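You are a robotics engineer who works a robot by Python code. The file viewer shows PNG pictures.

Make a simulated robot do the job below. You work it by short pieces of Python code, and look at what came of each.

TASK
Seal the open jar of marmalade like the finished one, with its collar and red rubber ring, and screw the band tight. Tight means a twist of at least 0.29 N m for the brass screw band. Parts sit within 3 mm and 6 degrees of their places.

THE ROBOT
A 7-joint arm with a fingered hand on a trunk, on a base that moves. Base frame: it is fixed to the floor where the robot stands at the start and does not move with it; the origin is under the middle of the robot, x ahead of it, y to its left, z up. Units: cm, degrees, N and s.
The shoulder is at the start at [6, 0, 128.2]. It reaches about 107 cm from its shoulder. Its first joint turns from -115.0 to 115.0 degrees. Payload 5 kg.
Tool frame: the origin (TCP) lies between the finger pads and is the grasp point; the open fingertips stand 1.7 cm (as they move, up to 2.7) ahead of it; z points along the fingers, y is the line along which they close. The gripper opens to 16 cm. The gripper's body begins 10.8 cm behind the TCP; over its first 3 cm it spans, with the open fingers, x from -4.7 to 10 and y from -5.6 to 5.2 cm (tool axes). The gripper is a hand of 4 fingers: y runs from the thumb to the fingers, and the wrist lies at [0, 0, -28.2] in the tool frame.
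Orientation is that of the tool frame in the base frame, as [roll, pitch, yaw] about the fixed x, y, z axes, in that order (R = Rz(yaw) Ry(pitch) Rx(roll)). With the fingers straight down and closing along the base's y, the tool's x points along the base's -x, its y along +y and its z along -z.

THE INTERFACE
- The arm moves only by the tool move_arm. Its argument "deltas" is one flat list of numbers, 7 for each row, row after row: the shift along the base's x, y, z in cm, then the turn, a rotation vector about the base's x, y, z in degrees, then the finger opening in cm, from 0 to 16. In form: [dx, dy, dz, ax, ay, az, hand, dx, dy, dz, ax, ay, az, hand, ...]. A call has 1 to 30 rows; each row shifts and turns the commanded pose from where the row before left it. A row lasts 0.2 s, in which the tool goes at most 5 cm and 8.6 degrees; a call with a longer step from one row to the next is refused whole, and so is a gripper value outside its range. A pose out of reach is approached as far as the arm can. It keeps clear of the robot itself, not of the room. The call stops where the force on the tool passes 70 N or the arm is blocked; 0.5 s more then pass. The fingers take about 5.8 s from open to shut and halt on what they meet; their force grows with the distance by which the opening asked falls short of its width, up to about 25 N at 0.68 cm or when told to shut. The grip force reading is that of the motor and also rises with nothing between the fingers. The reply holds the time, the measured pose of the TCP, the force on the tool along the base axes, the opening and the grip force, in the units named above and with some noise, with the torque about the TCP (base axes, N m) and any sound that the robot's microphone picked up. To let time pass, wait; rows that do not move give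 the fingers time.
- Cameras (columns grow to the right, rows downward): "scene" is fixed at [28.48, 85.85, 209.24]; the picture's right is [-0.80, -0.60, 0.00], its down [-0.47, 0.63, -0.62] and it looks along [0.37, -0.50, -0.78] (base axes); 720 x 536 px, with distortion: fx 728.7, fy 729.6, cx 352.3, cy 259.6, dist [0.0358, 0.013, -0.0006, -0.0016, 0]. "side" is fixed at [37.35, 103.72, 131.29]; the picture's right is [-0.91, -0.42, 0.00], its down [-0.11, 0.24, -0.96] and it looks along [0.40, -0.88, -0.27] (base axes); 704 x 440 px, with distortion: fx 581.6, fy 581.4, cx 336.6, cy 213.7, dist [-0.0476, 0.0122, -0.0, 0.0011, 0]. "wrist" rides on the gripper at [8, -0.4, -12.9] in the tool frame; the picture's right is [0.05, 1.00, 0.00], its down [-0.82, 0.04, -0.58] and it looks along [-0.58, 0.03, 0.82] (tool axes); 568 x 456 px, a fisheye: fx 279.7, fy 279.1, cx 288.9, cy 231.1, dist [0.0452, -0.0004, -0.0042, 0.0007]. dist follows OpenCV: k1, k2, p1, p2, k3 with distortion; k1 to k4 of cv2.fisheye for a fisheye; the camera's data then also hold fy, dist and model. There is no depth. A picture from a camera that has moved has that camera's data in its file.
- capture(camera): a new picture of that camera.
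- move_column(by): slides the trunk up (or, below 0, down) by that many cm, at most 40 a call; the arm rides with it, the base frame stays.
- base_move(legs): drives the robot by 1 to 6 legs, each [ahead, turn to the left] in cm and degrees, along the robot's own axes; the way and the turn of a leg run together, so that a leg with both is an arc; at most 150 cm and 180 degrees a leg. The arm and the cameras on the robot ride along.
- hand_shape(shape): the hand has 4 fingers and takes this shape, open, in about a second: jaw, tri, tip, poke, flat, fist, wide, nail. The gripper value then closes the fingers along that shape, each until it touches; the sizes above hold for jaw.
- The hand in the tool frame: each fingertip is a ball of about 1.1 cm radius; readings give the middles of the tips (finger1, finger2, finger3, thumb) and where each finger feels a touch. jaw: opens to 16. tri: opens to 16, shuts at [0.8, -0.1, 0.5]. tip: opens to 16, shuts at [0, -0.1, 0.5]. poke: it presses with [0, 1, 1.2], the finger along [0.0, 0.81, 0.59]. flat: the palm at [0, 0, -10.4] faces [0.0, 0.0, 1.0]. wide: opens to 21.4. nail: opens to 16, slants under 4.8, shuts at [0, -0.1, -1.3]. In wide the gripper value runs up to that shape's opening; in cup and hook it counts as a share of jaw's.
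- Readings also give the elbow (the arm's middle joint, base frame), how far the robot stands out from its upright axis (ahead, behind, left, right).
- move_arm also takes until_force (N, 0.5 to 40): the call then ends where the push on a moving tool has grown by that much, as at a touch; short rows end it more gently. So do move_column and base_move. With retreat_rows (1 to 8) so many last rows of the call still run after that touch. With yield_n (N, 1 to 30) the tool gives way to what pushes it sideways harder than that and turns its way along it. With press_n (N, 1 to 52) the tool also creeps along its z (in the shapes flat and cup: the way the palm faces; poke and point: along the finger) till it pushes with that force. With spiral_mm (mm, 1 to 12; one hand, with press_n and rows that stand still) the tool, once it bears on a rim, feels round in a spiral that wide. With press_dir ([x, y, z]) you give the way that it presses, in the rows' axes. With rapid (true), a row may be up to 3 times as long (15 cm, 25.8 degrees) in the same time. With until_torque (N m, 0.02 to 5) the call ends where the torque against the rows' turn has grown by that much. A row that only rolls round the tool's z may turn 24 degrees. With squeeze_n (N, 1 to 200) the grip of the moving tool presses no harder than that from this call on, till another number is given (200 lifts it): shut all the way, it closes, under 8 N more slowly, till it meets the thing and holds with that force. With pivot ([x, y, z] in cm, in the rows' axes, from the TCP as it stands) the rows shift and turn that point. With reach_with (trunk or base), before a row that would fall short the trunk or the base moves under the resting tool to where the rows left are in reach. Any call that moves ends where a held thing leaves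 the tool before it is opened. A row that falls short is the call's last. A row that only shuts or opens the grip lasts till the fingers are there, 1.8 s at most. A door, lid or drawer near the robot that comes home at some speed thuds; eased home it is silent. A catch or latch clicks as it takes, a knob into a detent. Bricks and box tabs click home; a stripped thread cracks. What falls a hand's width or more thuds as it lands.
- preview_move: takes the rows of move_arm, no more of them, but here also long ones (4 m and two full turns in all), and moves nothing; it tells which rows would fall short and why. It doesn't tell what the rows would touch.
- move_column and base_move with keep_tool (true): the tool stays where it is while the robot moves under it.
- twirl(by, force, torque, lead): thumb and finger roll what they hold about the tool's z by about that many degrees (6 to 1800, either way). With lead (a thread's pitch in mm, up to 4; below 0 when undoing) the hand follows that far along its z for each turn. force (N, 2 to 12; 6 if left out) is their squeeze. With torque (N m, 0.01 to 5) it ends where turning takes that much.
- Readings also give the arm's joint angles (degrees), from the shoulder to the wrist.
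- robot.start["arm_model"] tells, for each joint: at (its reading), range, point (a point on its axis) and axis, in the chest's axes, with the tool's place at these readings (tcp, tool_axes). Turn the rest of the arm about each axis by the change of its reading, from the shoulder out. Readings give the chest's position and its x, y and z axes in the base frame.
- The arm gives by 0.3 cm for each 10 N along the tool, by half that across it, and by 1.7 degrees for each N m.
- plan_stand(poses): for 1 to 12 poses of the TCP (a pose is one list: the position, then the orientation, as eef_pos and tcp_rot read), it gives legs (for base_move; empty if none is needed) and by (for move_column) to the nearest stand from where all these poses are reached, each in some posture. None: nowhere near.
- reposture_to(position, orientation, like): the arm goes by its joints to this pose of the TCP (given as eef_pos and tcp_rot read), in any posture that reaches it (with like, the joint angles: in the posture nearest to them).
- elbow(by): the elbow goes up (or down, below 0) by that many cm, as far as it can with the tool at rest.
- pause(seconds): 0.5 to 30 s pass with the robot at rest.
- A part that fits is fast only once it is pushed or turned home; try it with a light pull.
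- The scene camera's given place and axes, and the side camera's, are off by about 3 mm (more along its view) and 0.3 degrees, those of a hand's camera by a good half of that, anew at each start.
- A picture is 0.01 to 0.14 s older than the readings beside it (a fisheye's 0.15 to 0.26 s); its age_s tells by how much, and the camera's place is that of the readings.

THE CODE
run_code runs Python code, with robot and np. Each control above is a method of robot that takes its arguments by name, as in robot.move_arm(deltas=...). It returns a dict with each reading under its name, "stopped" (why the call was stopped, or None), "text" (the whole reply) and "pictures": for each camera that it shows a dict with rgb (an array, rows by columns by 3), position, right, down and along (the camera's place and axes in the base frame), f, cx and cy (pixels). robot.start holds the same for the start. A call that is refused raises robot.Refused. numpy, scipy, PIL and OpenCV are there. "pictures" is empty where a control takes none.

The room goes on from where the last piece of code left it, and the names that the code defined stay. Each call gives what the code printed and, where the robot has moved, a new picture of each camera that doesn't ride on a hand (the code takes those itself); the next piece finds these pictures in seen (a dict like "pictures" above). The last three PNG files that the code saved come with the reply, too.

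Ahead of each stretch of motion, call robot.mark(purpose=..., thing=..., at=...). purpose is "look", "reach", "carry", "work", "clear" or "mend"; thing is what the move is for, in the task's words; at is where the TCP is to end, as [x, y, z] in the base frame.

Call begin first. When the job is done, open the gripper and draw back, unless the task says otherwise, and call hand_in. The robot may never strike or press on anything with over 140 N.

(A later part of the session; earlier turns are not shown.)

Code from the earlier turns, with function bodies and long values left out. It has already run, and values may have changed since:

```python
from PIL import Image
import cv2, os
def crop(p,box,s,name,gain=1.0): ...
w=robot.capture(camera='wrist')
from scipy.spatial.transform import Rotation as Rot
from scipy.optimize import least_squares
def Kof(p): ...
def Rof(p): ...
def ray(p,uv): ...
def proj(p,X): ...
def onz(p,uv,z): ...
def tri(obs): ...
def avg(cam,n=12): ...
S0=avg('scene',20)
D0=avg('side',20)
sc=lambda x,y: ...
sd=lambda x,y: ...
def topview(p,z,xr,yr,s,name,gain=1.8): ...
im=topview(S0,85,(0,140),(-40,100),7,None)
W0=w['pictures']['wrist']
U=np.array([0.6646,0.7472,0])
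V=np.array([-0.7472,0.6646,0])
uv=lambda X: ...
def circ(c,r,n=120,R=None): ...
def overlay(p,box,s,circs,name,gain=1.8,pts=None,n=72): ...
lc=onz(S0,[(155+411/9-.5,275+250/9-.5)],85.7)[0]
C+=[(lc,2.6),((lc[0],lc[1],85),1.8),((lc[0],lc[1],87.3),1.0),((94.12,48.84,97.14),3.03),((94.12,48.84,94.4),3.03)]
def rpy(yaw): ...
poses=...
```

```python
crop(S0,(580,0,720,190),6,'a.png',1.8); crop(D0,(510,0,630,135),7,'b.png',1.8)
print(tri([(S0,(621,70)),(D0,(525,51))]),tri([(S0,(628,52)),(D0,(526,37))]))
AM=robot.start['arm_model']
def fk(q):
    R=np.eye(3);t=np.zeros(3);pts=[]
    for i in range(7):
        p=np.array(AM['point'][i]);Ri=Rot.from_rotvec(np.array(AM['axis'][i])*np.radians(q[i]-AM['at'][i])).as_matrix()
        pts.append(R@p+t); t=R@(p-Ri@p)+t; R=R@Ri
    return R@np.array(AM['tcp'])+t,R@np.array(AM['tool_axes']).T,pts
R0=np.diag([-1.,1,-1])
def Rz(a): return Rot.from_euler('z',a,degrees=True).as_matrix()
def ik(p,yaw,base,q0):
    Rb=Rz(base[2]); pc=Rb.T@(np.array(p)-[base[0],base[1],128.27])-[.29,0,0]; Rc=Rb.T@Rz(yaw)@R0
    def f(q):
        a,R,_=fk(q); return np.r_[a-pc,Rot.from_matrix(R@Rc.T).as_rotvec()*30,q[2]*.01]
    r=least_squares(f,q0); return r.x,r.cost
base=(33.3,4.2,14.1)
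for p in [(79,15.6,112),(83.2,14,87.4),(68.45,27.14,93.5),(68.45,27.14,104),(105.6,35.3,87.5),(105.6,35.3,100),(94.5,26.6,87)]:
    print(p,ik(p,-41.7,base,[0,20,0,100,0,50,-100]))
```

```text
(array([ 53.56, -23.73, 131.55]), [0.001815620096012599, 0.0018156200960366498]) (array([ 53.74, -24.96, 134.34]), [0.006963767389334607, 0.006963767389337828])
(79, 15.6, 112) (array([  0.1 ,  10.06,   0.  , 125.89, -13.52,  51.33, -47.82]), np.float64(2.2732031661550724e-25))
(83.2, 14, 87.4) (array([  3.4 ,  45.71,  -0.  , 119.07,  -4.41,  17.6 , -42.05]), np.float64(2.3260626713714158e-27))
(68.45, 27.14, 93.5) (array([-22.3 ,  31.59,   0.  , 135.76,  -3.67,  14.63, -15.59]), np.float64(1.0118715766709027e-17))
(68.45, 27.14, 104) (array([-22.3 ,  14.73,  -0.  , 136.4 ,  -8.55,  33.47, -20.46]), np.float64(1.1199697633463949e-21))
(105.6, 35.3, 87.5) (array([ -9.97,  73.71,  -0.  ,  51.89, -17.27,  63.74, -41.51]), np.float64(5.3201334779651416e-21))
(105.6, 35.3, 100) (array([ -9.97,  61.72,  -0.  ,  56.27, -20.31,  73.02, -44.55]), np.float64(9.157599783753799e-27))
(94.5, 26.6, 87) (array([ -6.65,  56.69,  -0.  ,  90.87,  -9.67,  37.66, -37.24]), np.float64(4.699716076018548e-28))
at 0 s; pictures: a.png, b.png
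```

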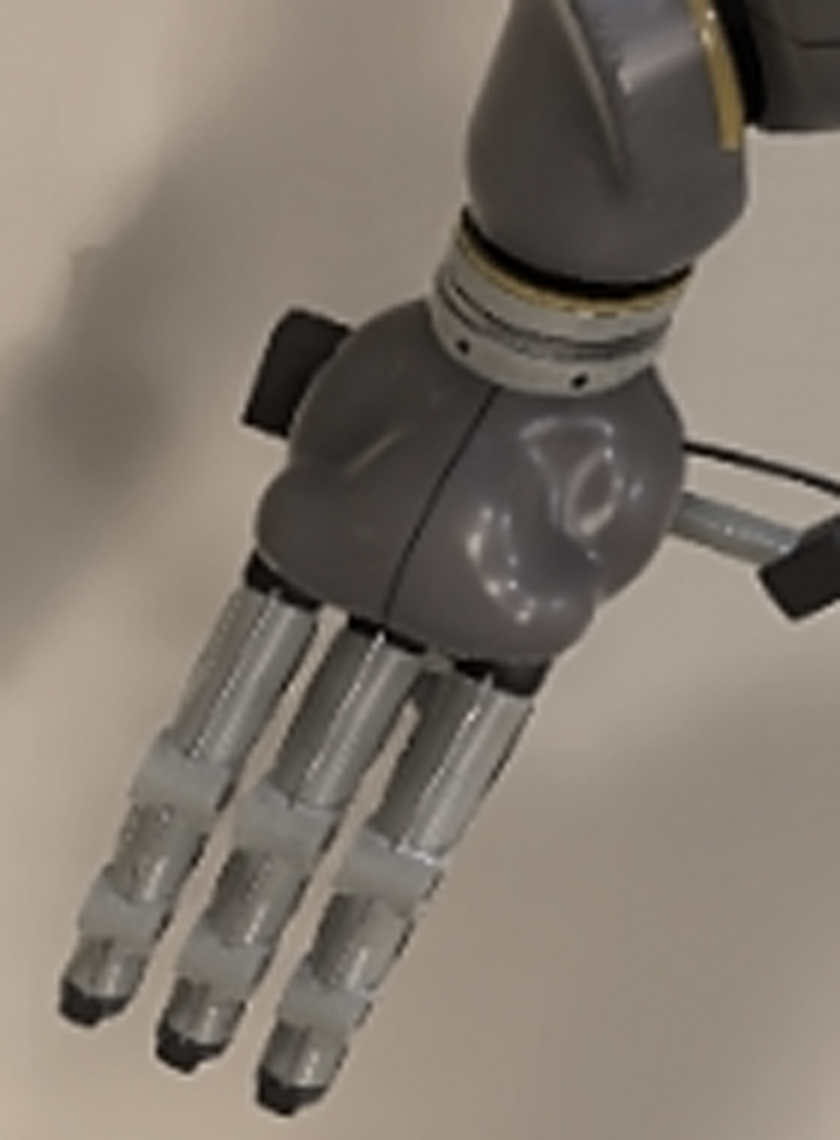

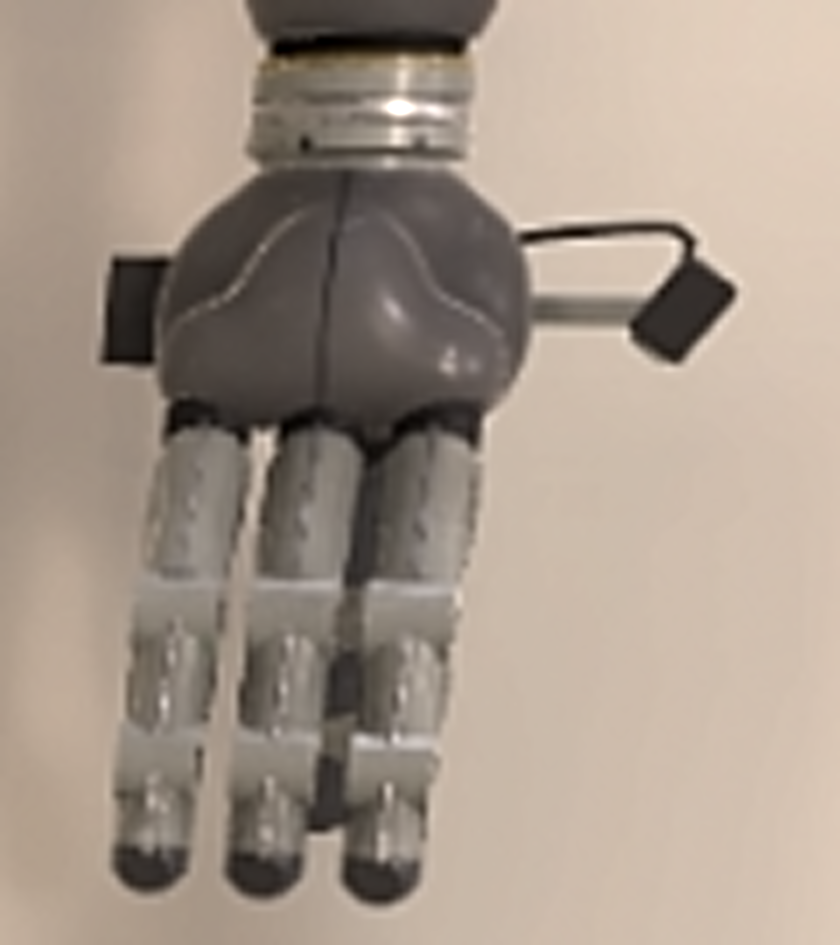

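```python
LAST=dict(robot.start); LOG=[]
def Rt(r=None): return Rot.from_euler('xyz',(r or LAST)['tcp_rot'],degrees=True).as_matrix()
def pos(r=None): return np.array((r or LAST)['eef_pos'],float)
def upd(r,show=True):
    global LAST
    LAST=r; LOG.append({k:v for k,v in r.items() if k!='pictures'})
    if show: print(r['text'],'\n')
    return r
def plan(pts,R1=None,g=None,g0=None,n=None,vmax=3.5):
    """smooth rows through waypoints (corners rounded), ease in and out"""
    p0=pos(); Q=np.vstack([p0,np.atleast_2d(pts)]).astype(float)
    for _ in range(3):
        if len(Q)>2:
            N=[Q[0]]
            for i in range(1,len(Q)-1):
                for j in (i-1,i+1):
                    d=Q[j]-Q[i]; L=np.linalg.norm(d); N.append(Q[i]+d*min(.25,3/max(L,1e-6)))
            Q=np.array(N+[Q[-1]])
    s=np.r_[0,np.cumsum(np.linalg.norm(np.diff(Q,axis=0),axis=1))]
    rv=np.zeros(3) if R1 is None else np.degrees(Rot.from_matrix(R1@Rt().T).as_rotvec())
    g0=G if g0 is None else g0; g=g0 if g is None else g
    if n is None: n=int(min(30,np.ceil(max(s[-1]*1.5/vmax,np.linalg.norm(rv)*1.5/8,abs(g-g0)/.55,3))))
    t=np.linspace(0,1,n+1); e=3*t**2-2*t**3
    X=np.array([np.interp(e*s[-1],s,Q[:,k]) for k in range(3)]).T
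    return np.c_[np.diff(X,axis=0),np.diff(e)[:,None]*rv,g0+(g-g0)*t[1:]]
def run(rows,show=True,**kw):
    global G
    rows=np.array(rows,float).reshape(-1,7); r=robot.move_arm(deltas=[float(round(x,4)) for x in rows.ravel()],**kw); G=float(rows[-1,6]); return upd(r,show)
G=16.
robot.mark(purpose='reach',thing='collar',at=[83.2,14.0,88.0])
upd(robot.hand_shape(shape='tip'))
run(plan([[48,-1,108]],Rz(-55.8)@R0,9.0))
upd(robot.base_move(legs=[[34,14]]))
W1=avg('wrist',8); L1=LAST
crop(W1,(0,0,568,456),2,'a.png',1.5)
```

```text
clock: 0.9
eef_pos: [47.04, -23.4, 118.93]
tcp_rot: [180.0, 0.0, -180.0]
contact_force: [-0.5, 0.7, 0.3]
ft_torque: [-0.01, 0.01, 0.0]
finger_gap: 16.02
grip_force: 0.1
shape: tip
fingertips: [[3.03, 12.31, -1.49], [-0.02, 9.06, 0.68], [-3.0, 12.33, -1.38], [0.13, -9.35, 0.44]]
joint angles: [34.2, 12.3, 5.0, 110.8, -19.5, 66.8, -136.9]
elbow: [16.34, -6.56, 165.04]
trunk travel left (down, up): [-89.1, 9.9]
robot x, y, heading: [-0.34, -0.01, 0.1]
stands out: [53.6, 30.2, 34.5, 34.5]
chest position: [-0.04, -0.01, 128.27]
chest axes: [[1.0, 0.0, 0.0], [0.0, 1.0, 0.0], [0.0, 0.0, 1.0]] 

clock: 4.0
eef_pos: [48.1, -0.96, 108.1]
tcp_rot: [-179.9, 0.0, 124.2]
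contact_force: [-0.9, 0.0, -0.1]
ft_torque: [-0.01, -0.02, 0.03]
finger_gap: 9.16
grip_force: 0.1
shape: tip
fingertips: [[2.96, 12.25, -1.28], [0.06, 5.47, 0.62], [-2.95, 12.35, -1.31], [0.02, -5.98, 0.5]]
joint angles: [7.1, 15.9, 6.3, 125.3, -14.7, 45.4, -44.9]
elbow: [20.33, -1.32, 164.24]
joints allow a turn about the tool's z of: [340.0, -160.0]
trunk travel left (down, up): [-89.1, 9.9]
robot x, y, heading: [-0.34, -0.01, 0.1]
stands out: [61.7, 30.2, 34.5, 34.5]
chest position: [-0.05, -0.02, 128.27]
chest axes: [[1.0, 0.0, 0.0], [0.0, 1.0, 0.0001], [0.0, -0.0001, 1.0]] 

clock: 6.3
eef_pos: [81.02, 14.52, 108.02]
tcp_rot: [-179.9, 0.0, 138.2]
contact_force: [0.4, -0.9, 0.5]
ft_torque: [0.06, -0.08, -0.02]
finger_gap: 8.98
grip_force: 0.1
shape: tip
fingertips: [[3.0, 12.2, -1.34], [0.06, 5.47, 0.62], [-3.02, 12.17, -1.32], [-0.01, -5.72, 0.38]]
joint angles: [7.2, 15.9, 6.3, 125.4, -14.7, 45.3, -45.0]
elbow: [54.12, 7.85, 164.44]
trunk travel left (down, up): [-89.1, 9.9]
robot x, y, heading: [34.23, 4.04, 14.0]
stands out: [61.5, 30.2, 34.5, 34.5]
chest position: [34.1, 4.05, 128.2]
chest axes: [[0.9706, 0.2407, 0.001], [-0.2407, 0.9706, 0.0001], [-0.0009, -0.0003, 1.0]]
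at 6 s; pictures: scene, side, a.png
```

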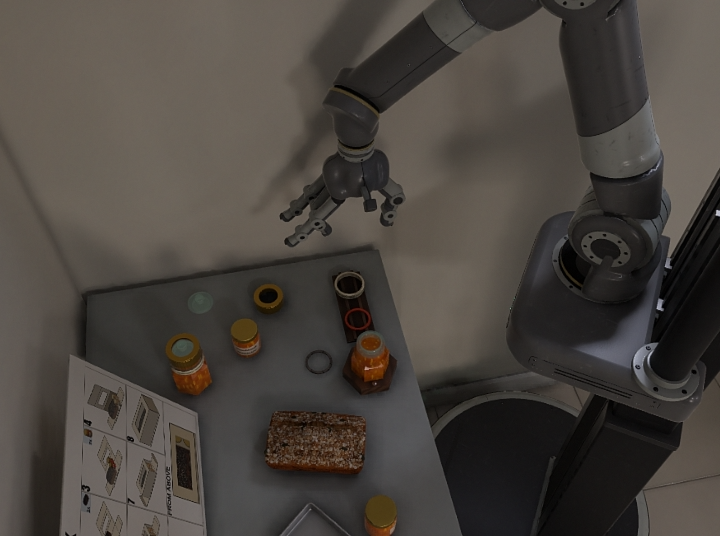

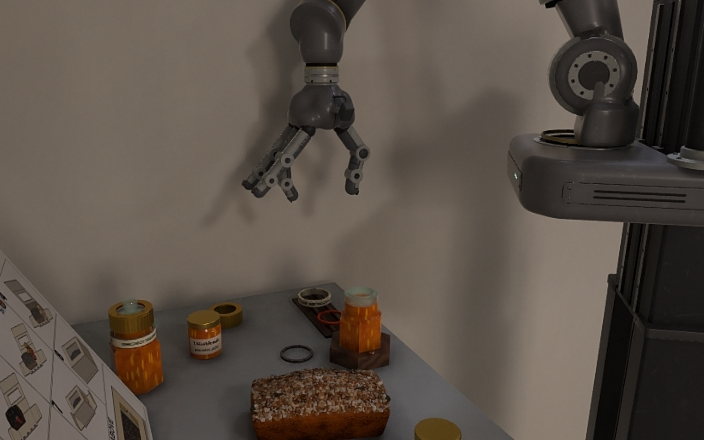

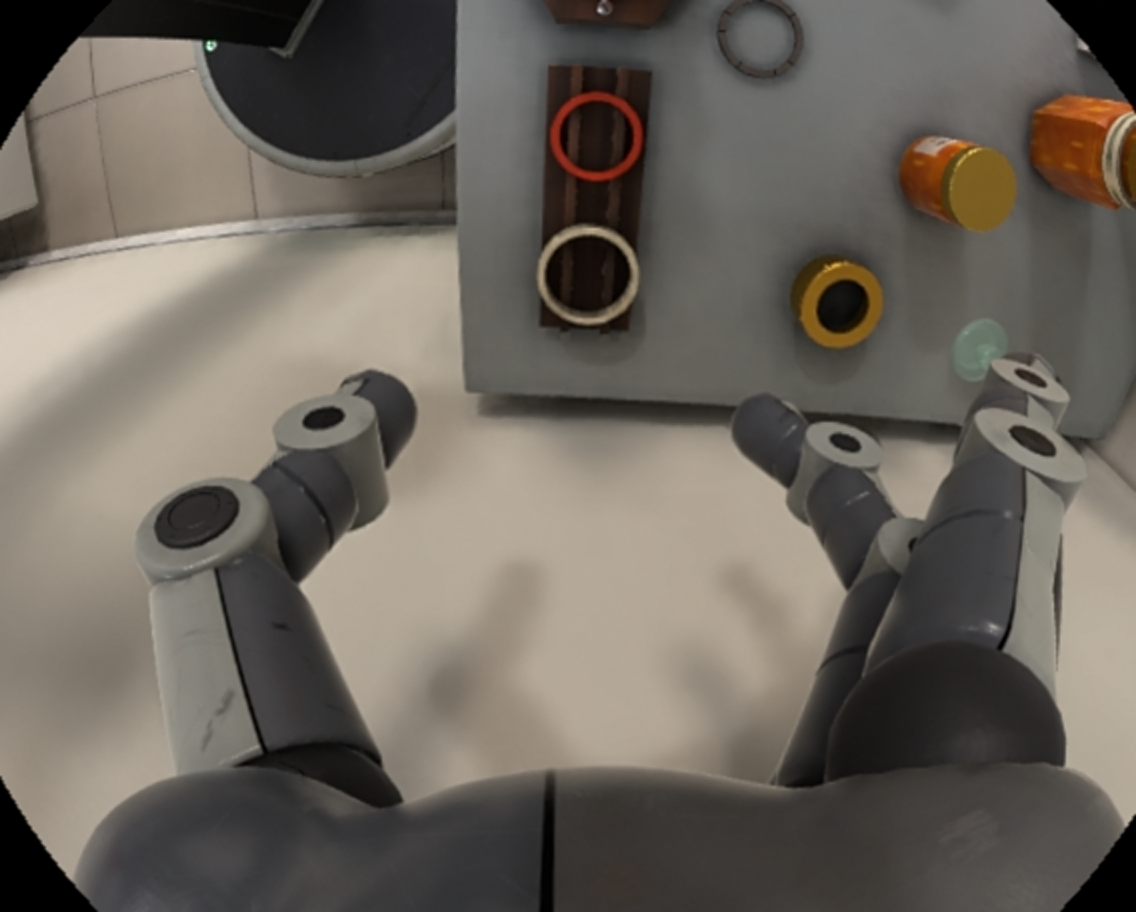

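```python
from scipy.ndimage import map_coordinates, gaussian_filter1d
def edges(p,c,r,wt=None,sign=0,win=2.5,n=90,arc=None,R=None,thr=0):
    """subpixel edge points near a projected circle; sign: +1 brighter outward"""
    t=np.linspace(0,360,n,endpoint=False); q=proj(p,circ(c,r,n,R)); qo=proj(p,circ(c,r*1.02,n,R))
    tg=np.roll(q,-1,0)-np.roll(q,1,0); nn=np.c_[tg[:,1],-tg[:,0]]; nn/=np.linalg.norm(nn,axis=1,keepdims=True); nn*=np.sign(((qo-q)*nn).sum(1))[:,None]
    s=np.arange(-win-1,win+1.01,.1); out=[]
    im=p['rgb'].astype(float); ims=[im@np.array(wt,float)] if wt is not None else [im[...,k] for k in range(3)]
    pts=q[:,None,:]+s[None,:,None]*nn[:,None,:]
    gs=[gaussian_filter1d(map_coordinates(I,[pts[...,1],pts[...,0]],order=1,mode='nearest'),5,axis=1,order=1)*10 for I in ims]
    g=gs[0]*sign if (wt is not None and sign) else np.sqrt(sum(x**2 for x in gs))
    for i in range(n):
        if arc is not None and not any(((t[i]-a)%360)<=((b-a)%360) for a,b in arc): continue
        k=10+np.argmax(g[i,10:-10])
        if 10<k<len(s)-11 and g[i,k]>thr: out.append(pts[i,k])
    return np.array(out)
def fitc(p,c,r,it=3,fixr=False,**kw):
    c=np.array(c,float)
    for _ in range(it):
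        e=edges(p,c,r,**kw); X=onz(p,e,c[2])
        f=lambda a: np.hypot(X[:,0]-a[0],X[:,1]-a[1])-(r if fixr else a[2])
        s=least_squares(f,[c[0],c[1],r],loss='soft_l1',f_scale=.02); c[:2]=s.x[:2]; r=r if fixr else s.x[2]
    return c,round(float(r),3),round(float(np.std(s.fun)),3),len(e)
GR=[1/3]*3; RD=[1,-1,0]; YL=[1,0,-1]
S1=avg('scene',8);D1=avg('side',8)
for nm,p in (('W',W1),('S',S0)):
    print(nm,'collar o',fitc(p,(83.24,14.03,87.55),3.12,wt=GR,sign=-1,win=4 if nm=='W' else 1.5))
    print(nm,'collar i',fitc(p,(83.24,14.03,87.55),2.65,wt=GR,sign=1,win=4 if nm=='W' else 1.5))
    print(nm,'red o',fitc(p,(76.93,19.53,86.56),2.68,wt=RD,sign=-1,win=4))
    print(nm,'red i',fitc(p,(76.93,19.53,86.56),2.1,wt=RD,sign=1,win=4))
    print(nm,'grey o',fitc(p,(77.53,31.48,85.3),2.68,wt=GR,sign=1,win=4))
    print(nm,'band i',fitc(p,(94.52,26.59,87.75),1.95,wt=[1,0,0],sign=1,win=4))
    print(nm,'lid',fitc(p,(105.66,35.28,85.7),2.6,wt=[-1,1,0],sign=-1,win=4))
C=[((83.24,14.03,87.55),3.12),((76.93,19.53,86.56),2.4),((94.52,26.59,87.75),3.03),((105.66,35.28,85.7),2.6),((77.53,31.48,85.3),2.4),((90.94,37.15,91.44),2.55)]
tips=lambda r:pos(r)+np.array(r['fingertips'])@Rt(r).T
overlay(W1,(230,0,530,220),5,C,'a.png',1.5,pts=tips(L1))
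overlay(D1,(230,80,390,220),7,[],'b.png',1.8,pts=tips(L1))
overlay(S1,(270,150,420,260),7,[],'c.png',1.8,pts=tips(L1))
```

```text
W collar o (array([82.54, 13.97, 87.55]), 3.113, 0.053, 90)
W collar i (array([82.54, 13.93, 87.55]), 2.623, 0.092, 90)
W red o (array([76.31, 19.53, 86.56]), 2.632, 0.013, 90)
W red i (array([76.3 , 19.53, 86.56]), 2.108, 0.009, 90)
W grey o (array([77.05, 31.27, 85.3 ]), 2.663, 0.15, 89)
W band i (array([93.9 , 26.23, 87.75]), 1.887, 0.015, 90)
W lid (array([105.13,  35.38,  85.7 ]), 2.685, 0.222, 90)
S collar o (array([83.23, 14.02, 87.55]), 3.119, 0.033, 89)
S collar i (array([83.25, 13.99, 87.55]), 2.654, 0.028, 90)
S red o (array([76.97, 19.53, 86.56]), 2.717, 0.025, 90)
S red i (array([76.97, 19.54, 86.56]), 2.031, 0.034, 90)
S grey o (array([77.55, 31.5 , 85.3 ]), 2.7, 0.048, 90)
S band i (array([94.57, 26.58, 87.75]), 1.915, 0.029, 90)
S lid (array([105.76,  35.27,  85.7 ]), 2.702, 0.068, 90)
at 6 s; pictures: a.png, b.png, c.png
```

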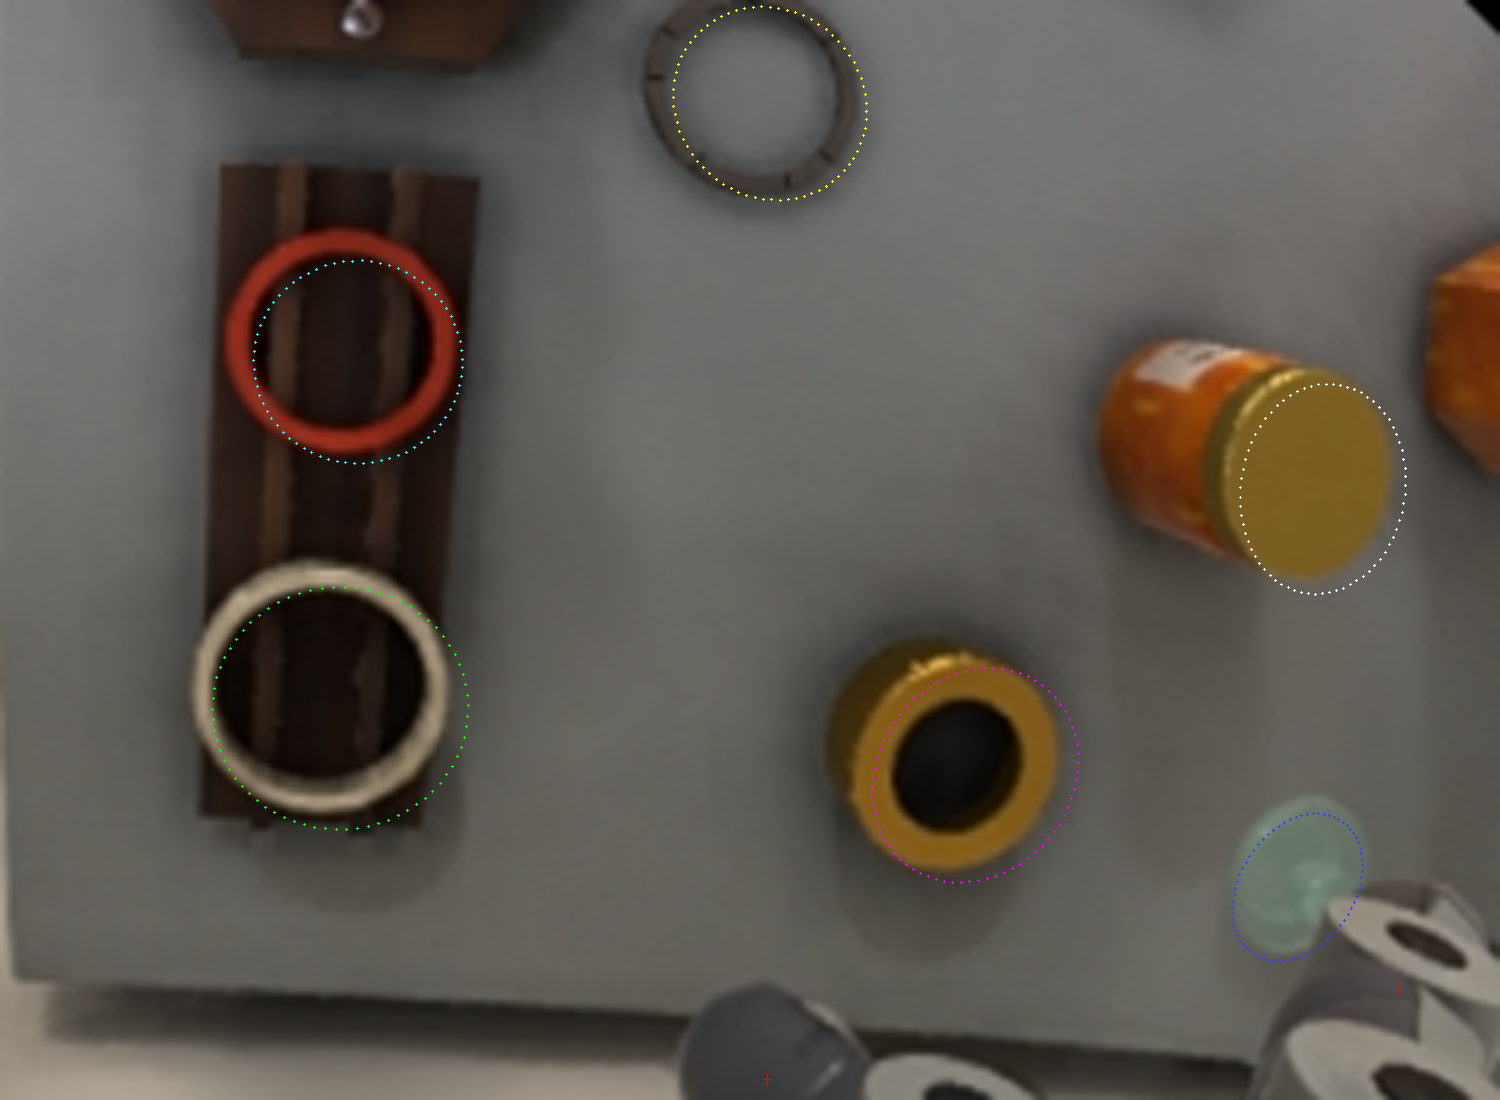

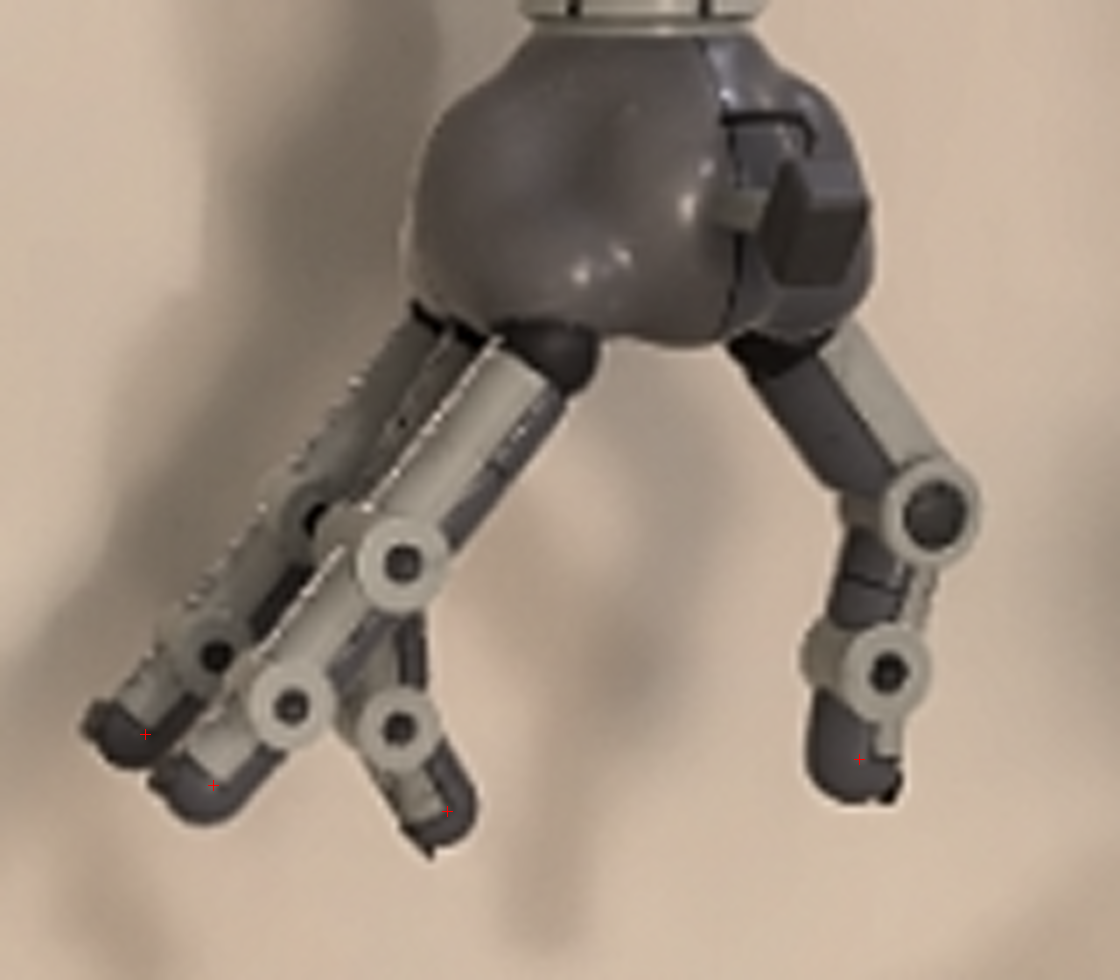

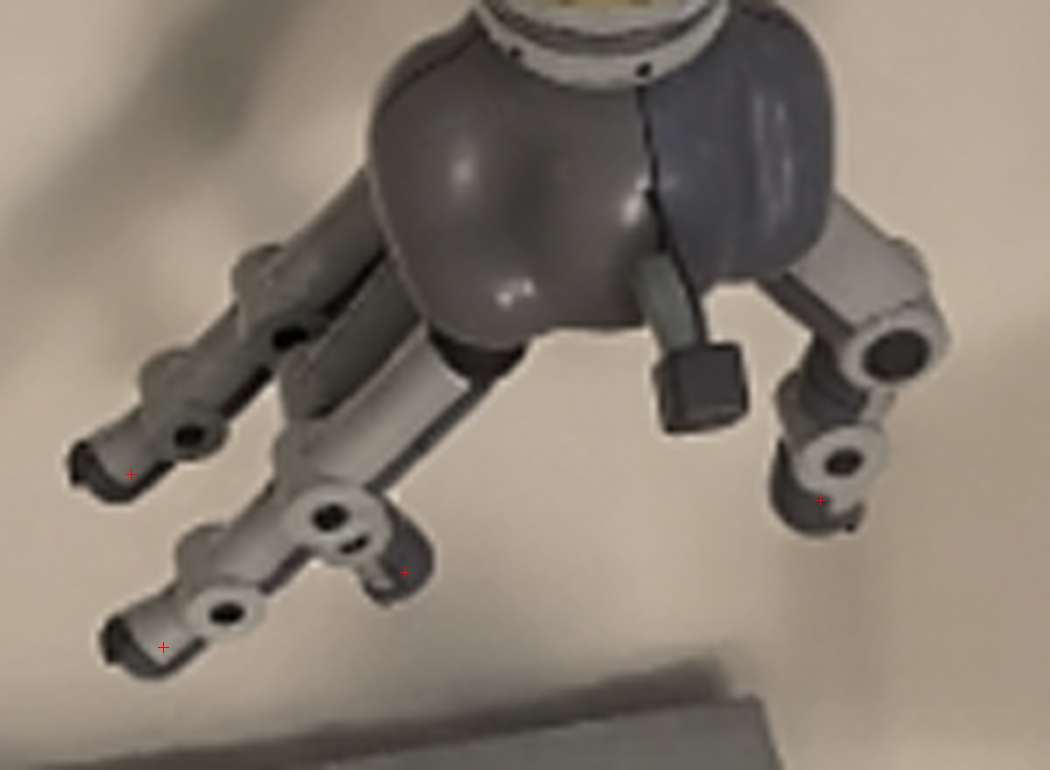

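```python
RG=Rz(-41.7)@R0
run(plan([[82.6,13.97,92.5]],RG,8.2))
W2=avg('wrist',8); L2=LAST; S2=avg('scene',8); D2=avg('side',8)
for z in (86.06,86.56,87.06):
    for nm,p in (('W1',W1),('W2',W2)):
        print(z,nm,'collar o',fitc(p,(82.54,13.97,z+1),3.12,wt=GR,sign=-1,win=4))
        try: print(z,nm,'red o',fitc(p,(76.3,19.53,z),2.63,wt=RD,sign=-1,win=4,thr=5),'i',fitc(p,(76.3,19.53,z),2.1,wt=RD,sign=1,win=4,thr=5))
        except Exception as e: print(e)
overlay(W2,(100,0,480,300),3,[((82.54,13.97,87.55),3.12),((76.3,19.53,86.56),2.37)],'a.png',1.5,pts=tips(L2))
overlay(D2,(230,200,390,340),7,[],'b.png',1.8,pts=tips(L2))
overlay(S2,(270,200,420,340),7,[],'c.png',1.8,pts=tips(L2))
```

```text
clock: 8.2
eef_pos: [82.57, 14.14, 92.48]
tcp_rot: [-179.8, 0.1, 138.4]
contact_force: [0.0, -0.2, -0.7]
ft_torque: [0.02, 0.02, 0.01]
finger_gap: 8.08
grip_force: 0.0
shape: tip
fingertips: [[2.97, 12.01, -1.02], [0.04, 5.09, 0.64], [-3.08, 12.01, -1.12], [0.03, -5.34, 0.41]]
joint angles: [5.9, 37.8, 3.6, 122.9, -12.5, 22.7, -36.8]
elbow: [66.54, 9.68, 156.58]
joints allow a turn about the tool's z of: [290.0, -170.0]
trunk travel left (down, up): [-89.1, 9.9]
robot x, y, heading: [34.21, 4.04, 14.1]
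stands out: [63.0, 30.2, 34.5, 34.5]
chest position: [34.14, 4.08, 128.17]
chest axes: [[0.9704, 0.2417, -0.0002], [-0.2417, 0.9704, -0.0001], [0.0002, 0.0001, 1.0]] 

86.06 W1 collar o (array([82.65, 13.89, 87.06]), 3.159, 0.054, 90)
86.06 W1 red o (array([76.34, 19.53, 86.06]), 2.67, 0.014, 90) i (array([76.33, 19.53, 86.06]), 2.138, 0.009, 90)
86.06 W2 collar o (array([82.81, 13.91, 87.06]), 3.199, 0.09, 90)
86.06 W2 red o (array([76.44, 19.61, 86.06]), 2.691, 0.008, 90) i (array([76.44, 19.6 , 86.06]), 2.192, 0.008, 90)
86.56 W1 collar o (array([82.53, 13.97, 87.56]), 3.112, 0.053, 90)
86.56 W1 red o (array([76.31, 19.53, 86.56]), 2.632, 0.014, 90) i (array([76.3 , 19.53, 86.56]), 2.107, 0.009, 90)
86.56 W2 collar o (array([82.63, 14.05, 87.56]), 3.114, 0.087, 90)
86.56 W2 red o (array([76.43, 19.59, 86.56]), 2.622, 0.008, 90) i (array([76.43, 19.59, 86.56]), 2.135, 0.008, 90)
87.06 W1 collar o (array([82.42, 14.06, 88.06]), 3.067, 0.051, 90)
87.06 W1 red o (array([76.29, 19.53, 87.06]), 2.594, 0.013, 90) i (array([76.28, 19.53, 87.06]), 2.076, 0.009, 90)
87.06 W2 collar o (array([82.45, 14.2 , 88.06]), 3.03, 0.083, 90)
87.06 W2 red o (array([76.43, 19.57, 87.06]), 2.552, 0.008, 90) i (array([76.43, 19.57, 87.06]), 2.079, 0.008, 90)
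at 8 s; pictures: scene, side, a.png, b.png, c.png
```

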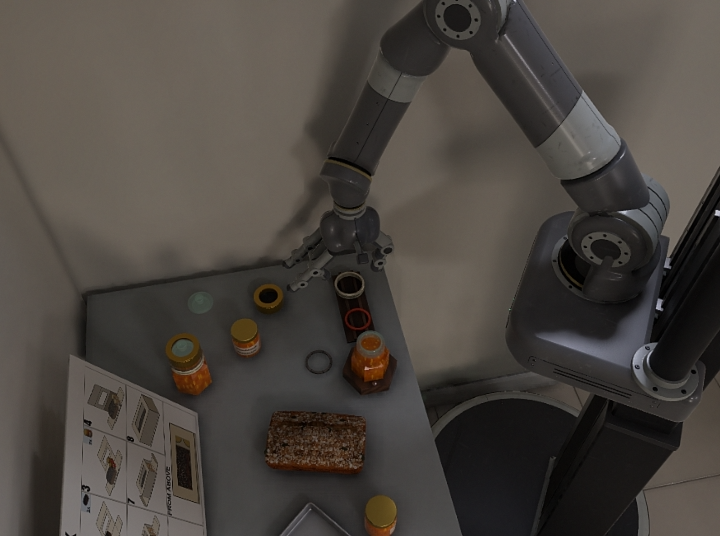

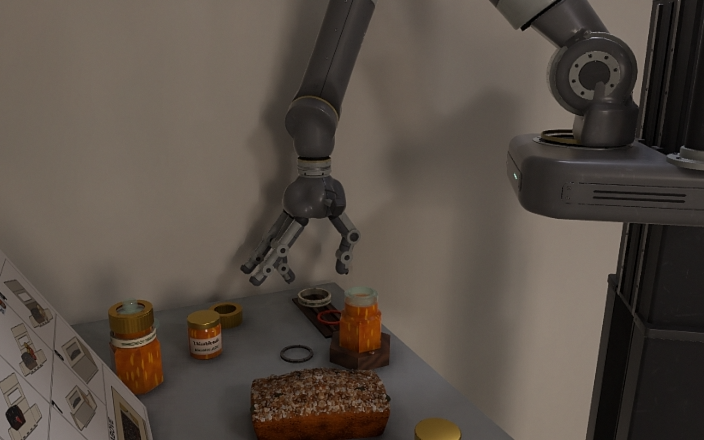

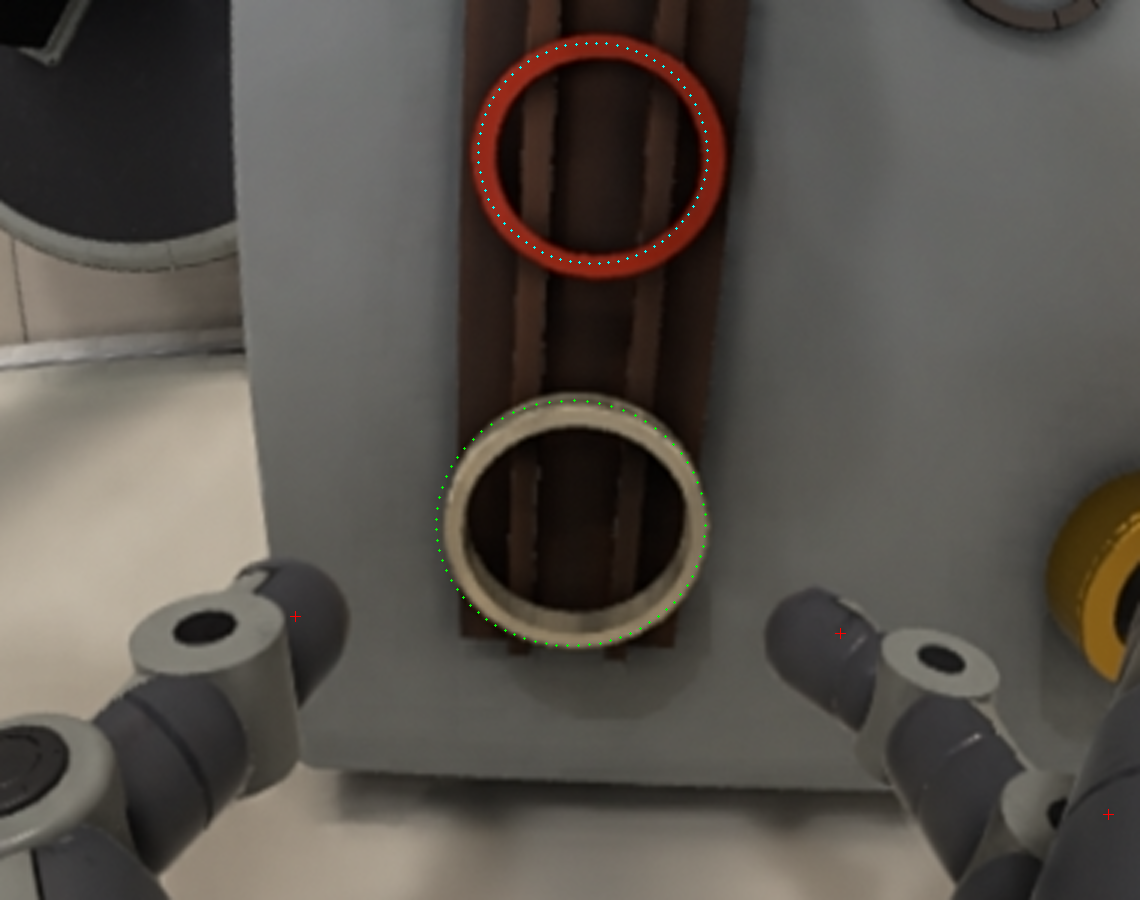

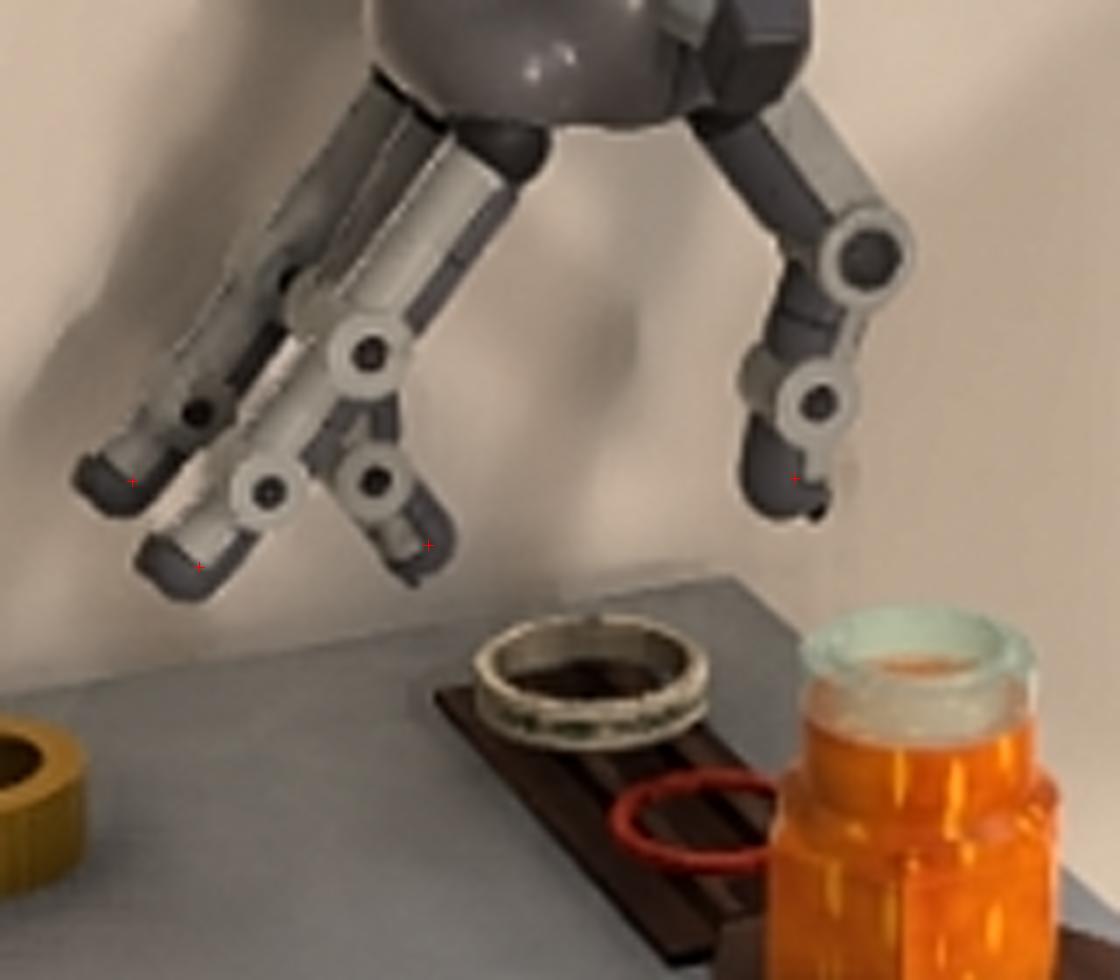

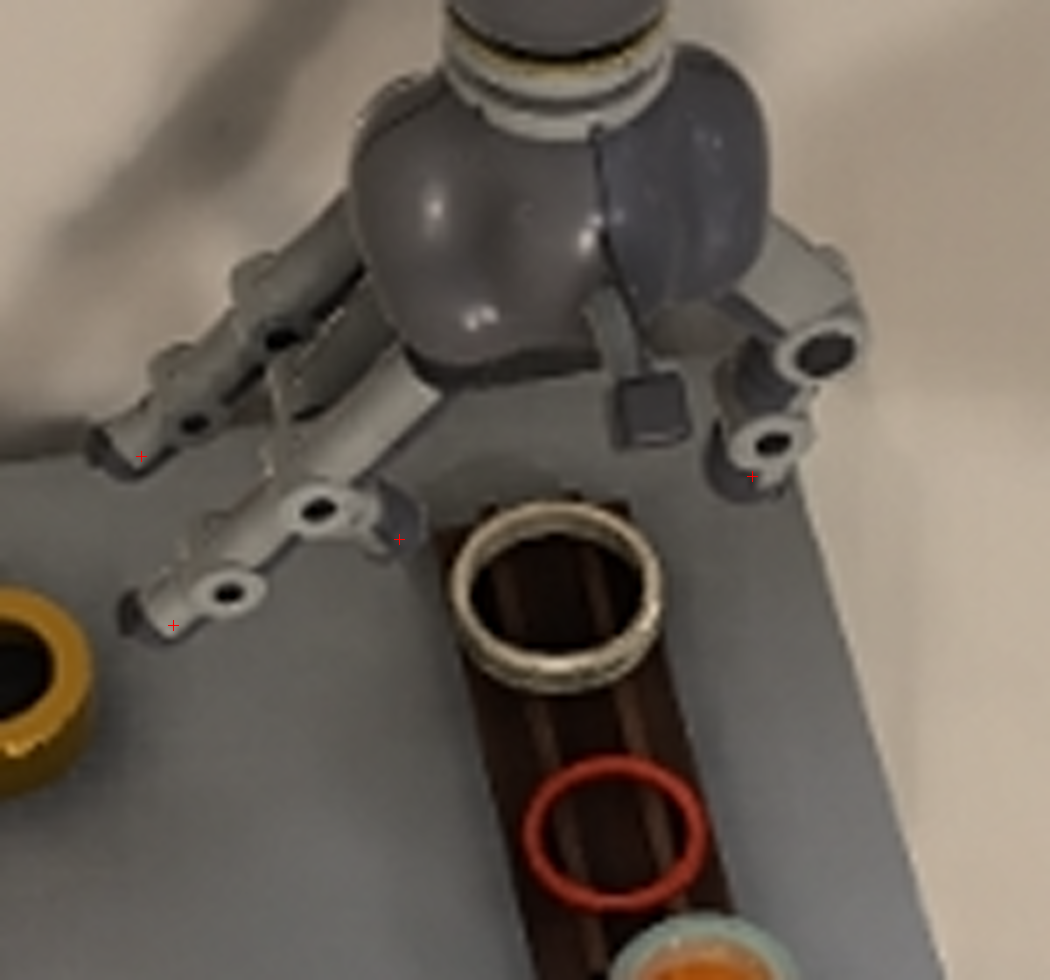

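```python
def fitball(p,X,rad,arc_img,win=4,it=4):
    d=X-p['position']; D=np.linalg.norm(d); d=d/D; al=np.arcsin(rad/D)
    for k in range(it):
        a=p['right']-d*(p['right']@d); a/=np.linalg.norm(a); b=np.cross(d,a); R=np.c_[a,b,d]
        e=edges(p,p['position']+d*np.cos(al)*D,np.sin(al)*D,wt=GR,sign=1,win=win if k<2 else 2,arc=arc_img,R=R,n=120); rr=ray(p,e)
        def f(x):
            dd=d+a*x[0]+b*x[1]; dd/=np.linalg.norm(dd); return (np.arccos(rr@dd)-x[2])*280
        s=least_squares(f,[0,0,al],loss='soft_l1',f_scale=.3); d=d+a*s.x[0]+b*s.x[1]; d/=np.linalg.norm(d); al=s.x[2]
    return p['position']+d*D,np.sin(al)*D,np.std(s.fun),e
ims=[]
for p,L in ((W1,L1),(W2,L2)):
    T=tips(L)
    for i,rad,arc in ((1,1.1,[(140,290)]),(3,1.25,[(275,20)])):
        X,r,sd_,e=fitball(p,T[i]-Rt(L)[:,1]*.25,rad,arc)
        print(i,Rt(L).T@(X-T[i]),round(r,3),round(sd_,2),len(e))
        c=proj(p,T[i])[0].astype(int); im=overlay(p,(c[0]-35,c[1]-35,c[0]+35,c[1]+35),5,[],None,1.6,pts=[T[i],X])
        for a in (e-c+35+.5)*5-.5: cv2.circle(im,(int(a[0]),int(a[1])),1,(0,255,0),-1)
        ims.append(im)
    print('cam in tool',Rt(L).T@(p['position']-pos(L)),Rof(p)@Rt(L)*100)
Image.fromarray(np.hstack(ims)).save('a.png')
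overlay(W2,(235,120,350,230),10,[((82.63,14.05,87.55),3.1),((82.63,14.05,87.55),2.7),((82.63,14.05,86.3),2.7)],'b.png',1.6)
```

```text
1 [-1.93  0.84 -1.94] 3.9 0.8 28
3 [ 0.13 -0.18  0.1 ] 1.229 0.15 35
cam in tool [  8.12  -0.5  -12.83] [[  5.4   99.86  -0.1 ]
 [-81.55   4.35 -57.69]
 [-57.61   3.21  81.68]]
1 [-0.16 -0.5   0.01] 0.978 0.2 50
3 [-0.11 -0.15 -0.03] 1.157 0.17 35
cam in tool [  7.85  -0.62 -12.91] [[  5.2   99.87  -0.08]
 [-81.66   4.2  -57.57]
 [-57.49   3.06  81.77]]
at 8 s; pictures: a.png, b.png
```

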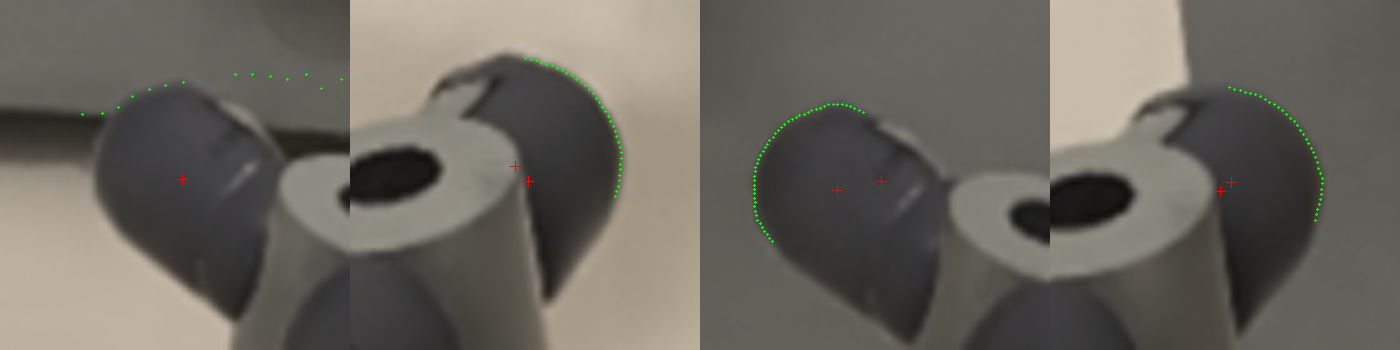

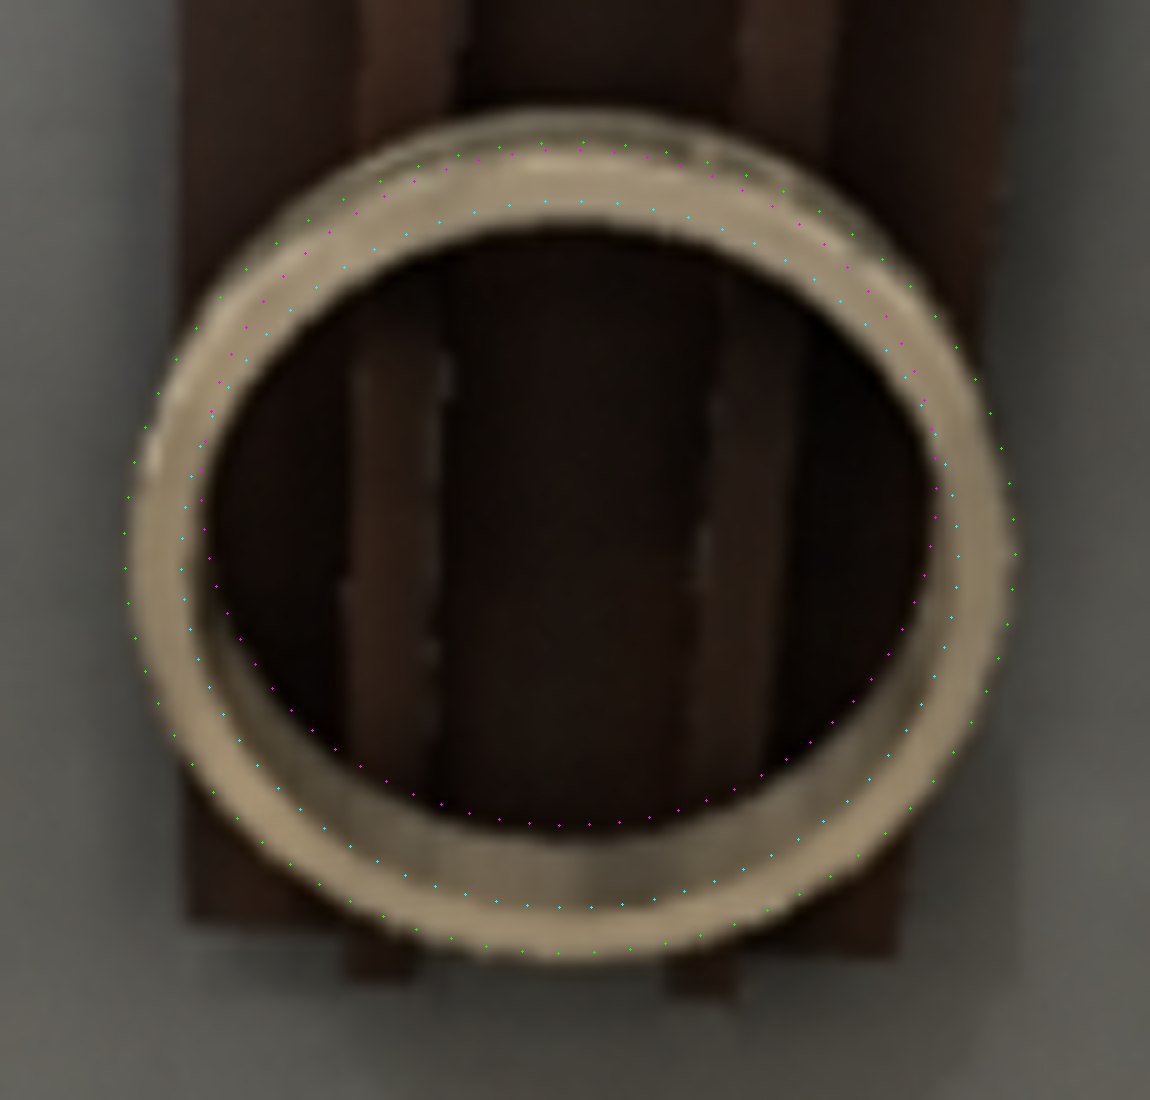

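```python
np.set_printoptions(precision=3,suppress=True)
for i in range(4):
    r=robot.capture(camera='wrist'); p=r['pictures']['wrist']; print(p['position'],p['along'])
print(r['text'])
print(W2['position'],W1['position'],W0['position'])
def multifit(items,x0,model,it=3):
    """items: (picture, index of circle, edge options); model(x)-> list of (centre, radius, R)"""
    x=np.array(x0,float)
    for _ in range(it):
        M=model(x); E=[]
        for p,k,kw in items:
            e=edges(p,M[k][0],M[k][1],R=M[k][2],**kw)
            if len(e): E.append((p,k,e))
        def f(x):
            M=model(x); res=[]
            for p,k,e in E:
                q=proj(p,circ(M[k][0],M[k][1],180,M[k][2])); j=np.argmin(((e[:,None]-q[None])**2).sum(2),1)
                tg=np.roll(q,-1,0)-np.roll(q,1,0); tg/=np.linalg.norm(tg,axis=1,keepdims=True); d=e-q[j]
                res.append(d[:,0]*tg[j,1]-d[:,1]*tg[j,0])
            return np.concatenate(res)
        s=least_squares(f,x,loss='soft_l1',f_scale=.2); x=s.x
    return x,round(float(np.std(s.fun)),3),[len(e[2]) for e in E]
near=[(138-75,138+75)]; far=[(318-75,318+75)]
mc=lambda x:[((x[0],x[1],x[2]),x[3],None),((x[0],x[1],x[2]),x[4],None),((x[0],x[1],x[2]-x[5]),x[3],None),((x[0],x[1],x[2]-x[5]),x[4],None)]
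it=[(W2,0,dict(wt=GR,sign=-1,arc=far)),(W2,1,dict(wt=GR,sign=1,arc=near)),(W2,2,dict(wt=GR,sign=-1,arc=near)),(W2,3,dict(wt=GR,sign=1,arc=[(280,356)])),(W1,0,dict(wt=GR,sign=-1,arc=far)),(W1,1,dict(wt=GR,sign=1,arc=near))]
xc=multifit(it,[82.65,14.03,87.55,3.1,2.68,1.2],mc);print(xc)
```

```text
[ 76.3   18.94 105.38] [ 0.449 -0.362 -0.817]
[ 76.3   18.94 105.38] [ 0.449 -0.362 -0.817]
[ 76.3   18.94 105.38] [ 0.449 -0.362 -0.817]
[ 76.3   18.94 105.38] [ 0.449 -0.362 -0.817]
taken
[ 76.3   18.94 105.38] [ 74.65  19.58 120.85] [ 38.96 -23.98 131.81]
(array([82.617, 14.051, 87.696,  3.064,  2.608,  0.969]), 0.532, [38, 38, 38, 20, 38, 38])
at 8 s; pictures: none, as the robot has not moved
```

```python
run(plan([pos()+[.22,.235,87.7-92.48]],RG,7.4,n=5))
run([[0,0,0,0,0,0,5.2],[0,0,0,0,0,0,5.2]],squeeze_n=12)
W3=avg('wrist',6); L3=LAST; D3=avg('side',6)
overlay(W3,(150,100,430,300),4,[((82.63,14.04,87.65),3.06)],'a.png',1.5,pts=tips(L3))
overlay(D3,(230,220,390,340),7,[],'b.png',1.8)
```

```text
clock: 9.7
eef_pos: [82.71, 14.19, 87.63]
tcp_rot: [-179.9, 0.1, 138.4]
contact_force: [-1.0, -0.5, -1.0]
ft_torque: [0.02, -0.01, -0.02]
finger_gap: 7.46
grip_force: 0.0
shape: tip
fingertips: [[2.96, 12.32, -1.19], [0.01, 4.85, 0.61], [-3.04, 12.29, -1.31], [0.0, -5.03, 0.43]]
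joint angles: [4.9, 44.7, 2.6, 120.8, -11.7, 17.1, -34.5]
elbow: [69.41, 10.59, 152.85]
joints allow a turn about the tool's z of: [290.0, -180.0]
trunk travel left (down, up): [-89.1, 9.9]
robot x, y, heading: [34.21, 4.04, 14.1]
stands out: [63.3, 30.2, 34.5, 34.5]
chest position: [34.12, 4.08, 128.17]
chest axes: [[0.9704, 0.2417, 0.0], [-0.2417, 0.9704, -0.0001], [0.0, 0.0001, 1.0]] 

clock: 11.4
eef_pos: [82.72, 14.19, 87.64]
tcp_rot: [-179.9, 0.1, 138.4]
contact_force: [-0.6, 0.0, 1.0]
mean force: [-0.24, 0.08, 0.15]
ft_torque: [0.02, -0.02, 0.01]
finger_gap: 5.56
grip_force: 12.0
shape: tip
fingertips: [[3.01, 10.67, -0.14], [0.01, 3.8, 0.59], [-2.99, 10.81, -0.18], [0.01, -4.1, 0.42]]
touch: [-, [-0.04, 2.95, 0.67], -, [-0.08, -3.08, 0.47]]
joint angles: [4.9, 44.7, 2.6, 120.8, -11.7, 17.0, -34.5]
elbow: [69.72, 10.63, 153.15]
joints allow a turn about the tool's z of: [290.0, -180.0]
trunk travel left (down, up): [-89.1, 9.9]
robot x, y, heading: [34.21, 4.04, 14.1]
stands out: [62.1, 30.2, 34.5, 34.5]
chest position: [34.13, 4.08, 128.17]
chest axes: [[0.9704, 0.2417, -0.0001], [-0.2417, 0.9704, 0.0], [0.0001, 0.0001, 1.0]]
at 11 s; pictures: scene, side, a.png, b.png
```

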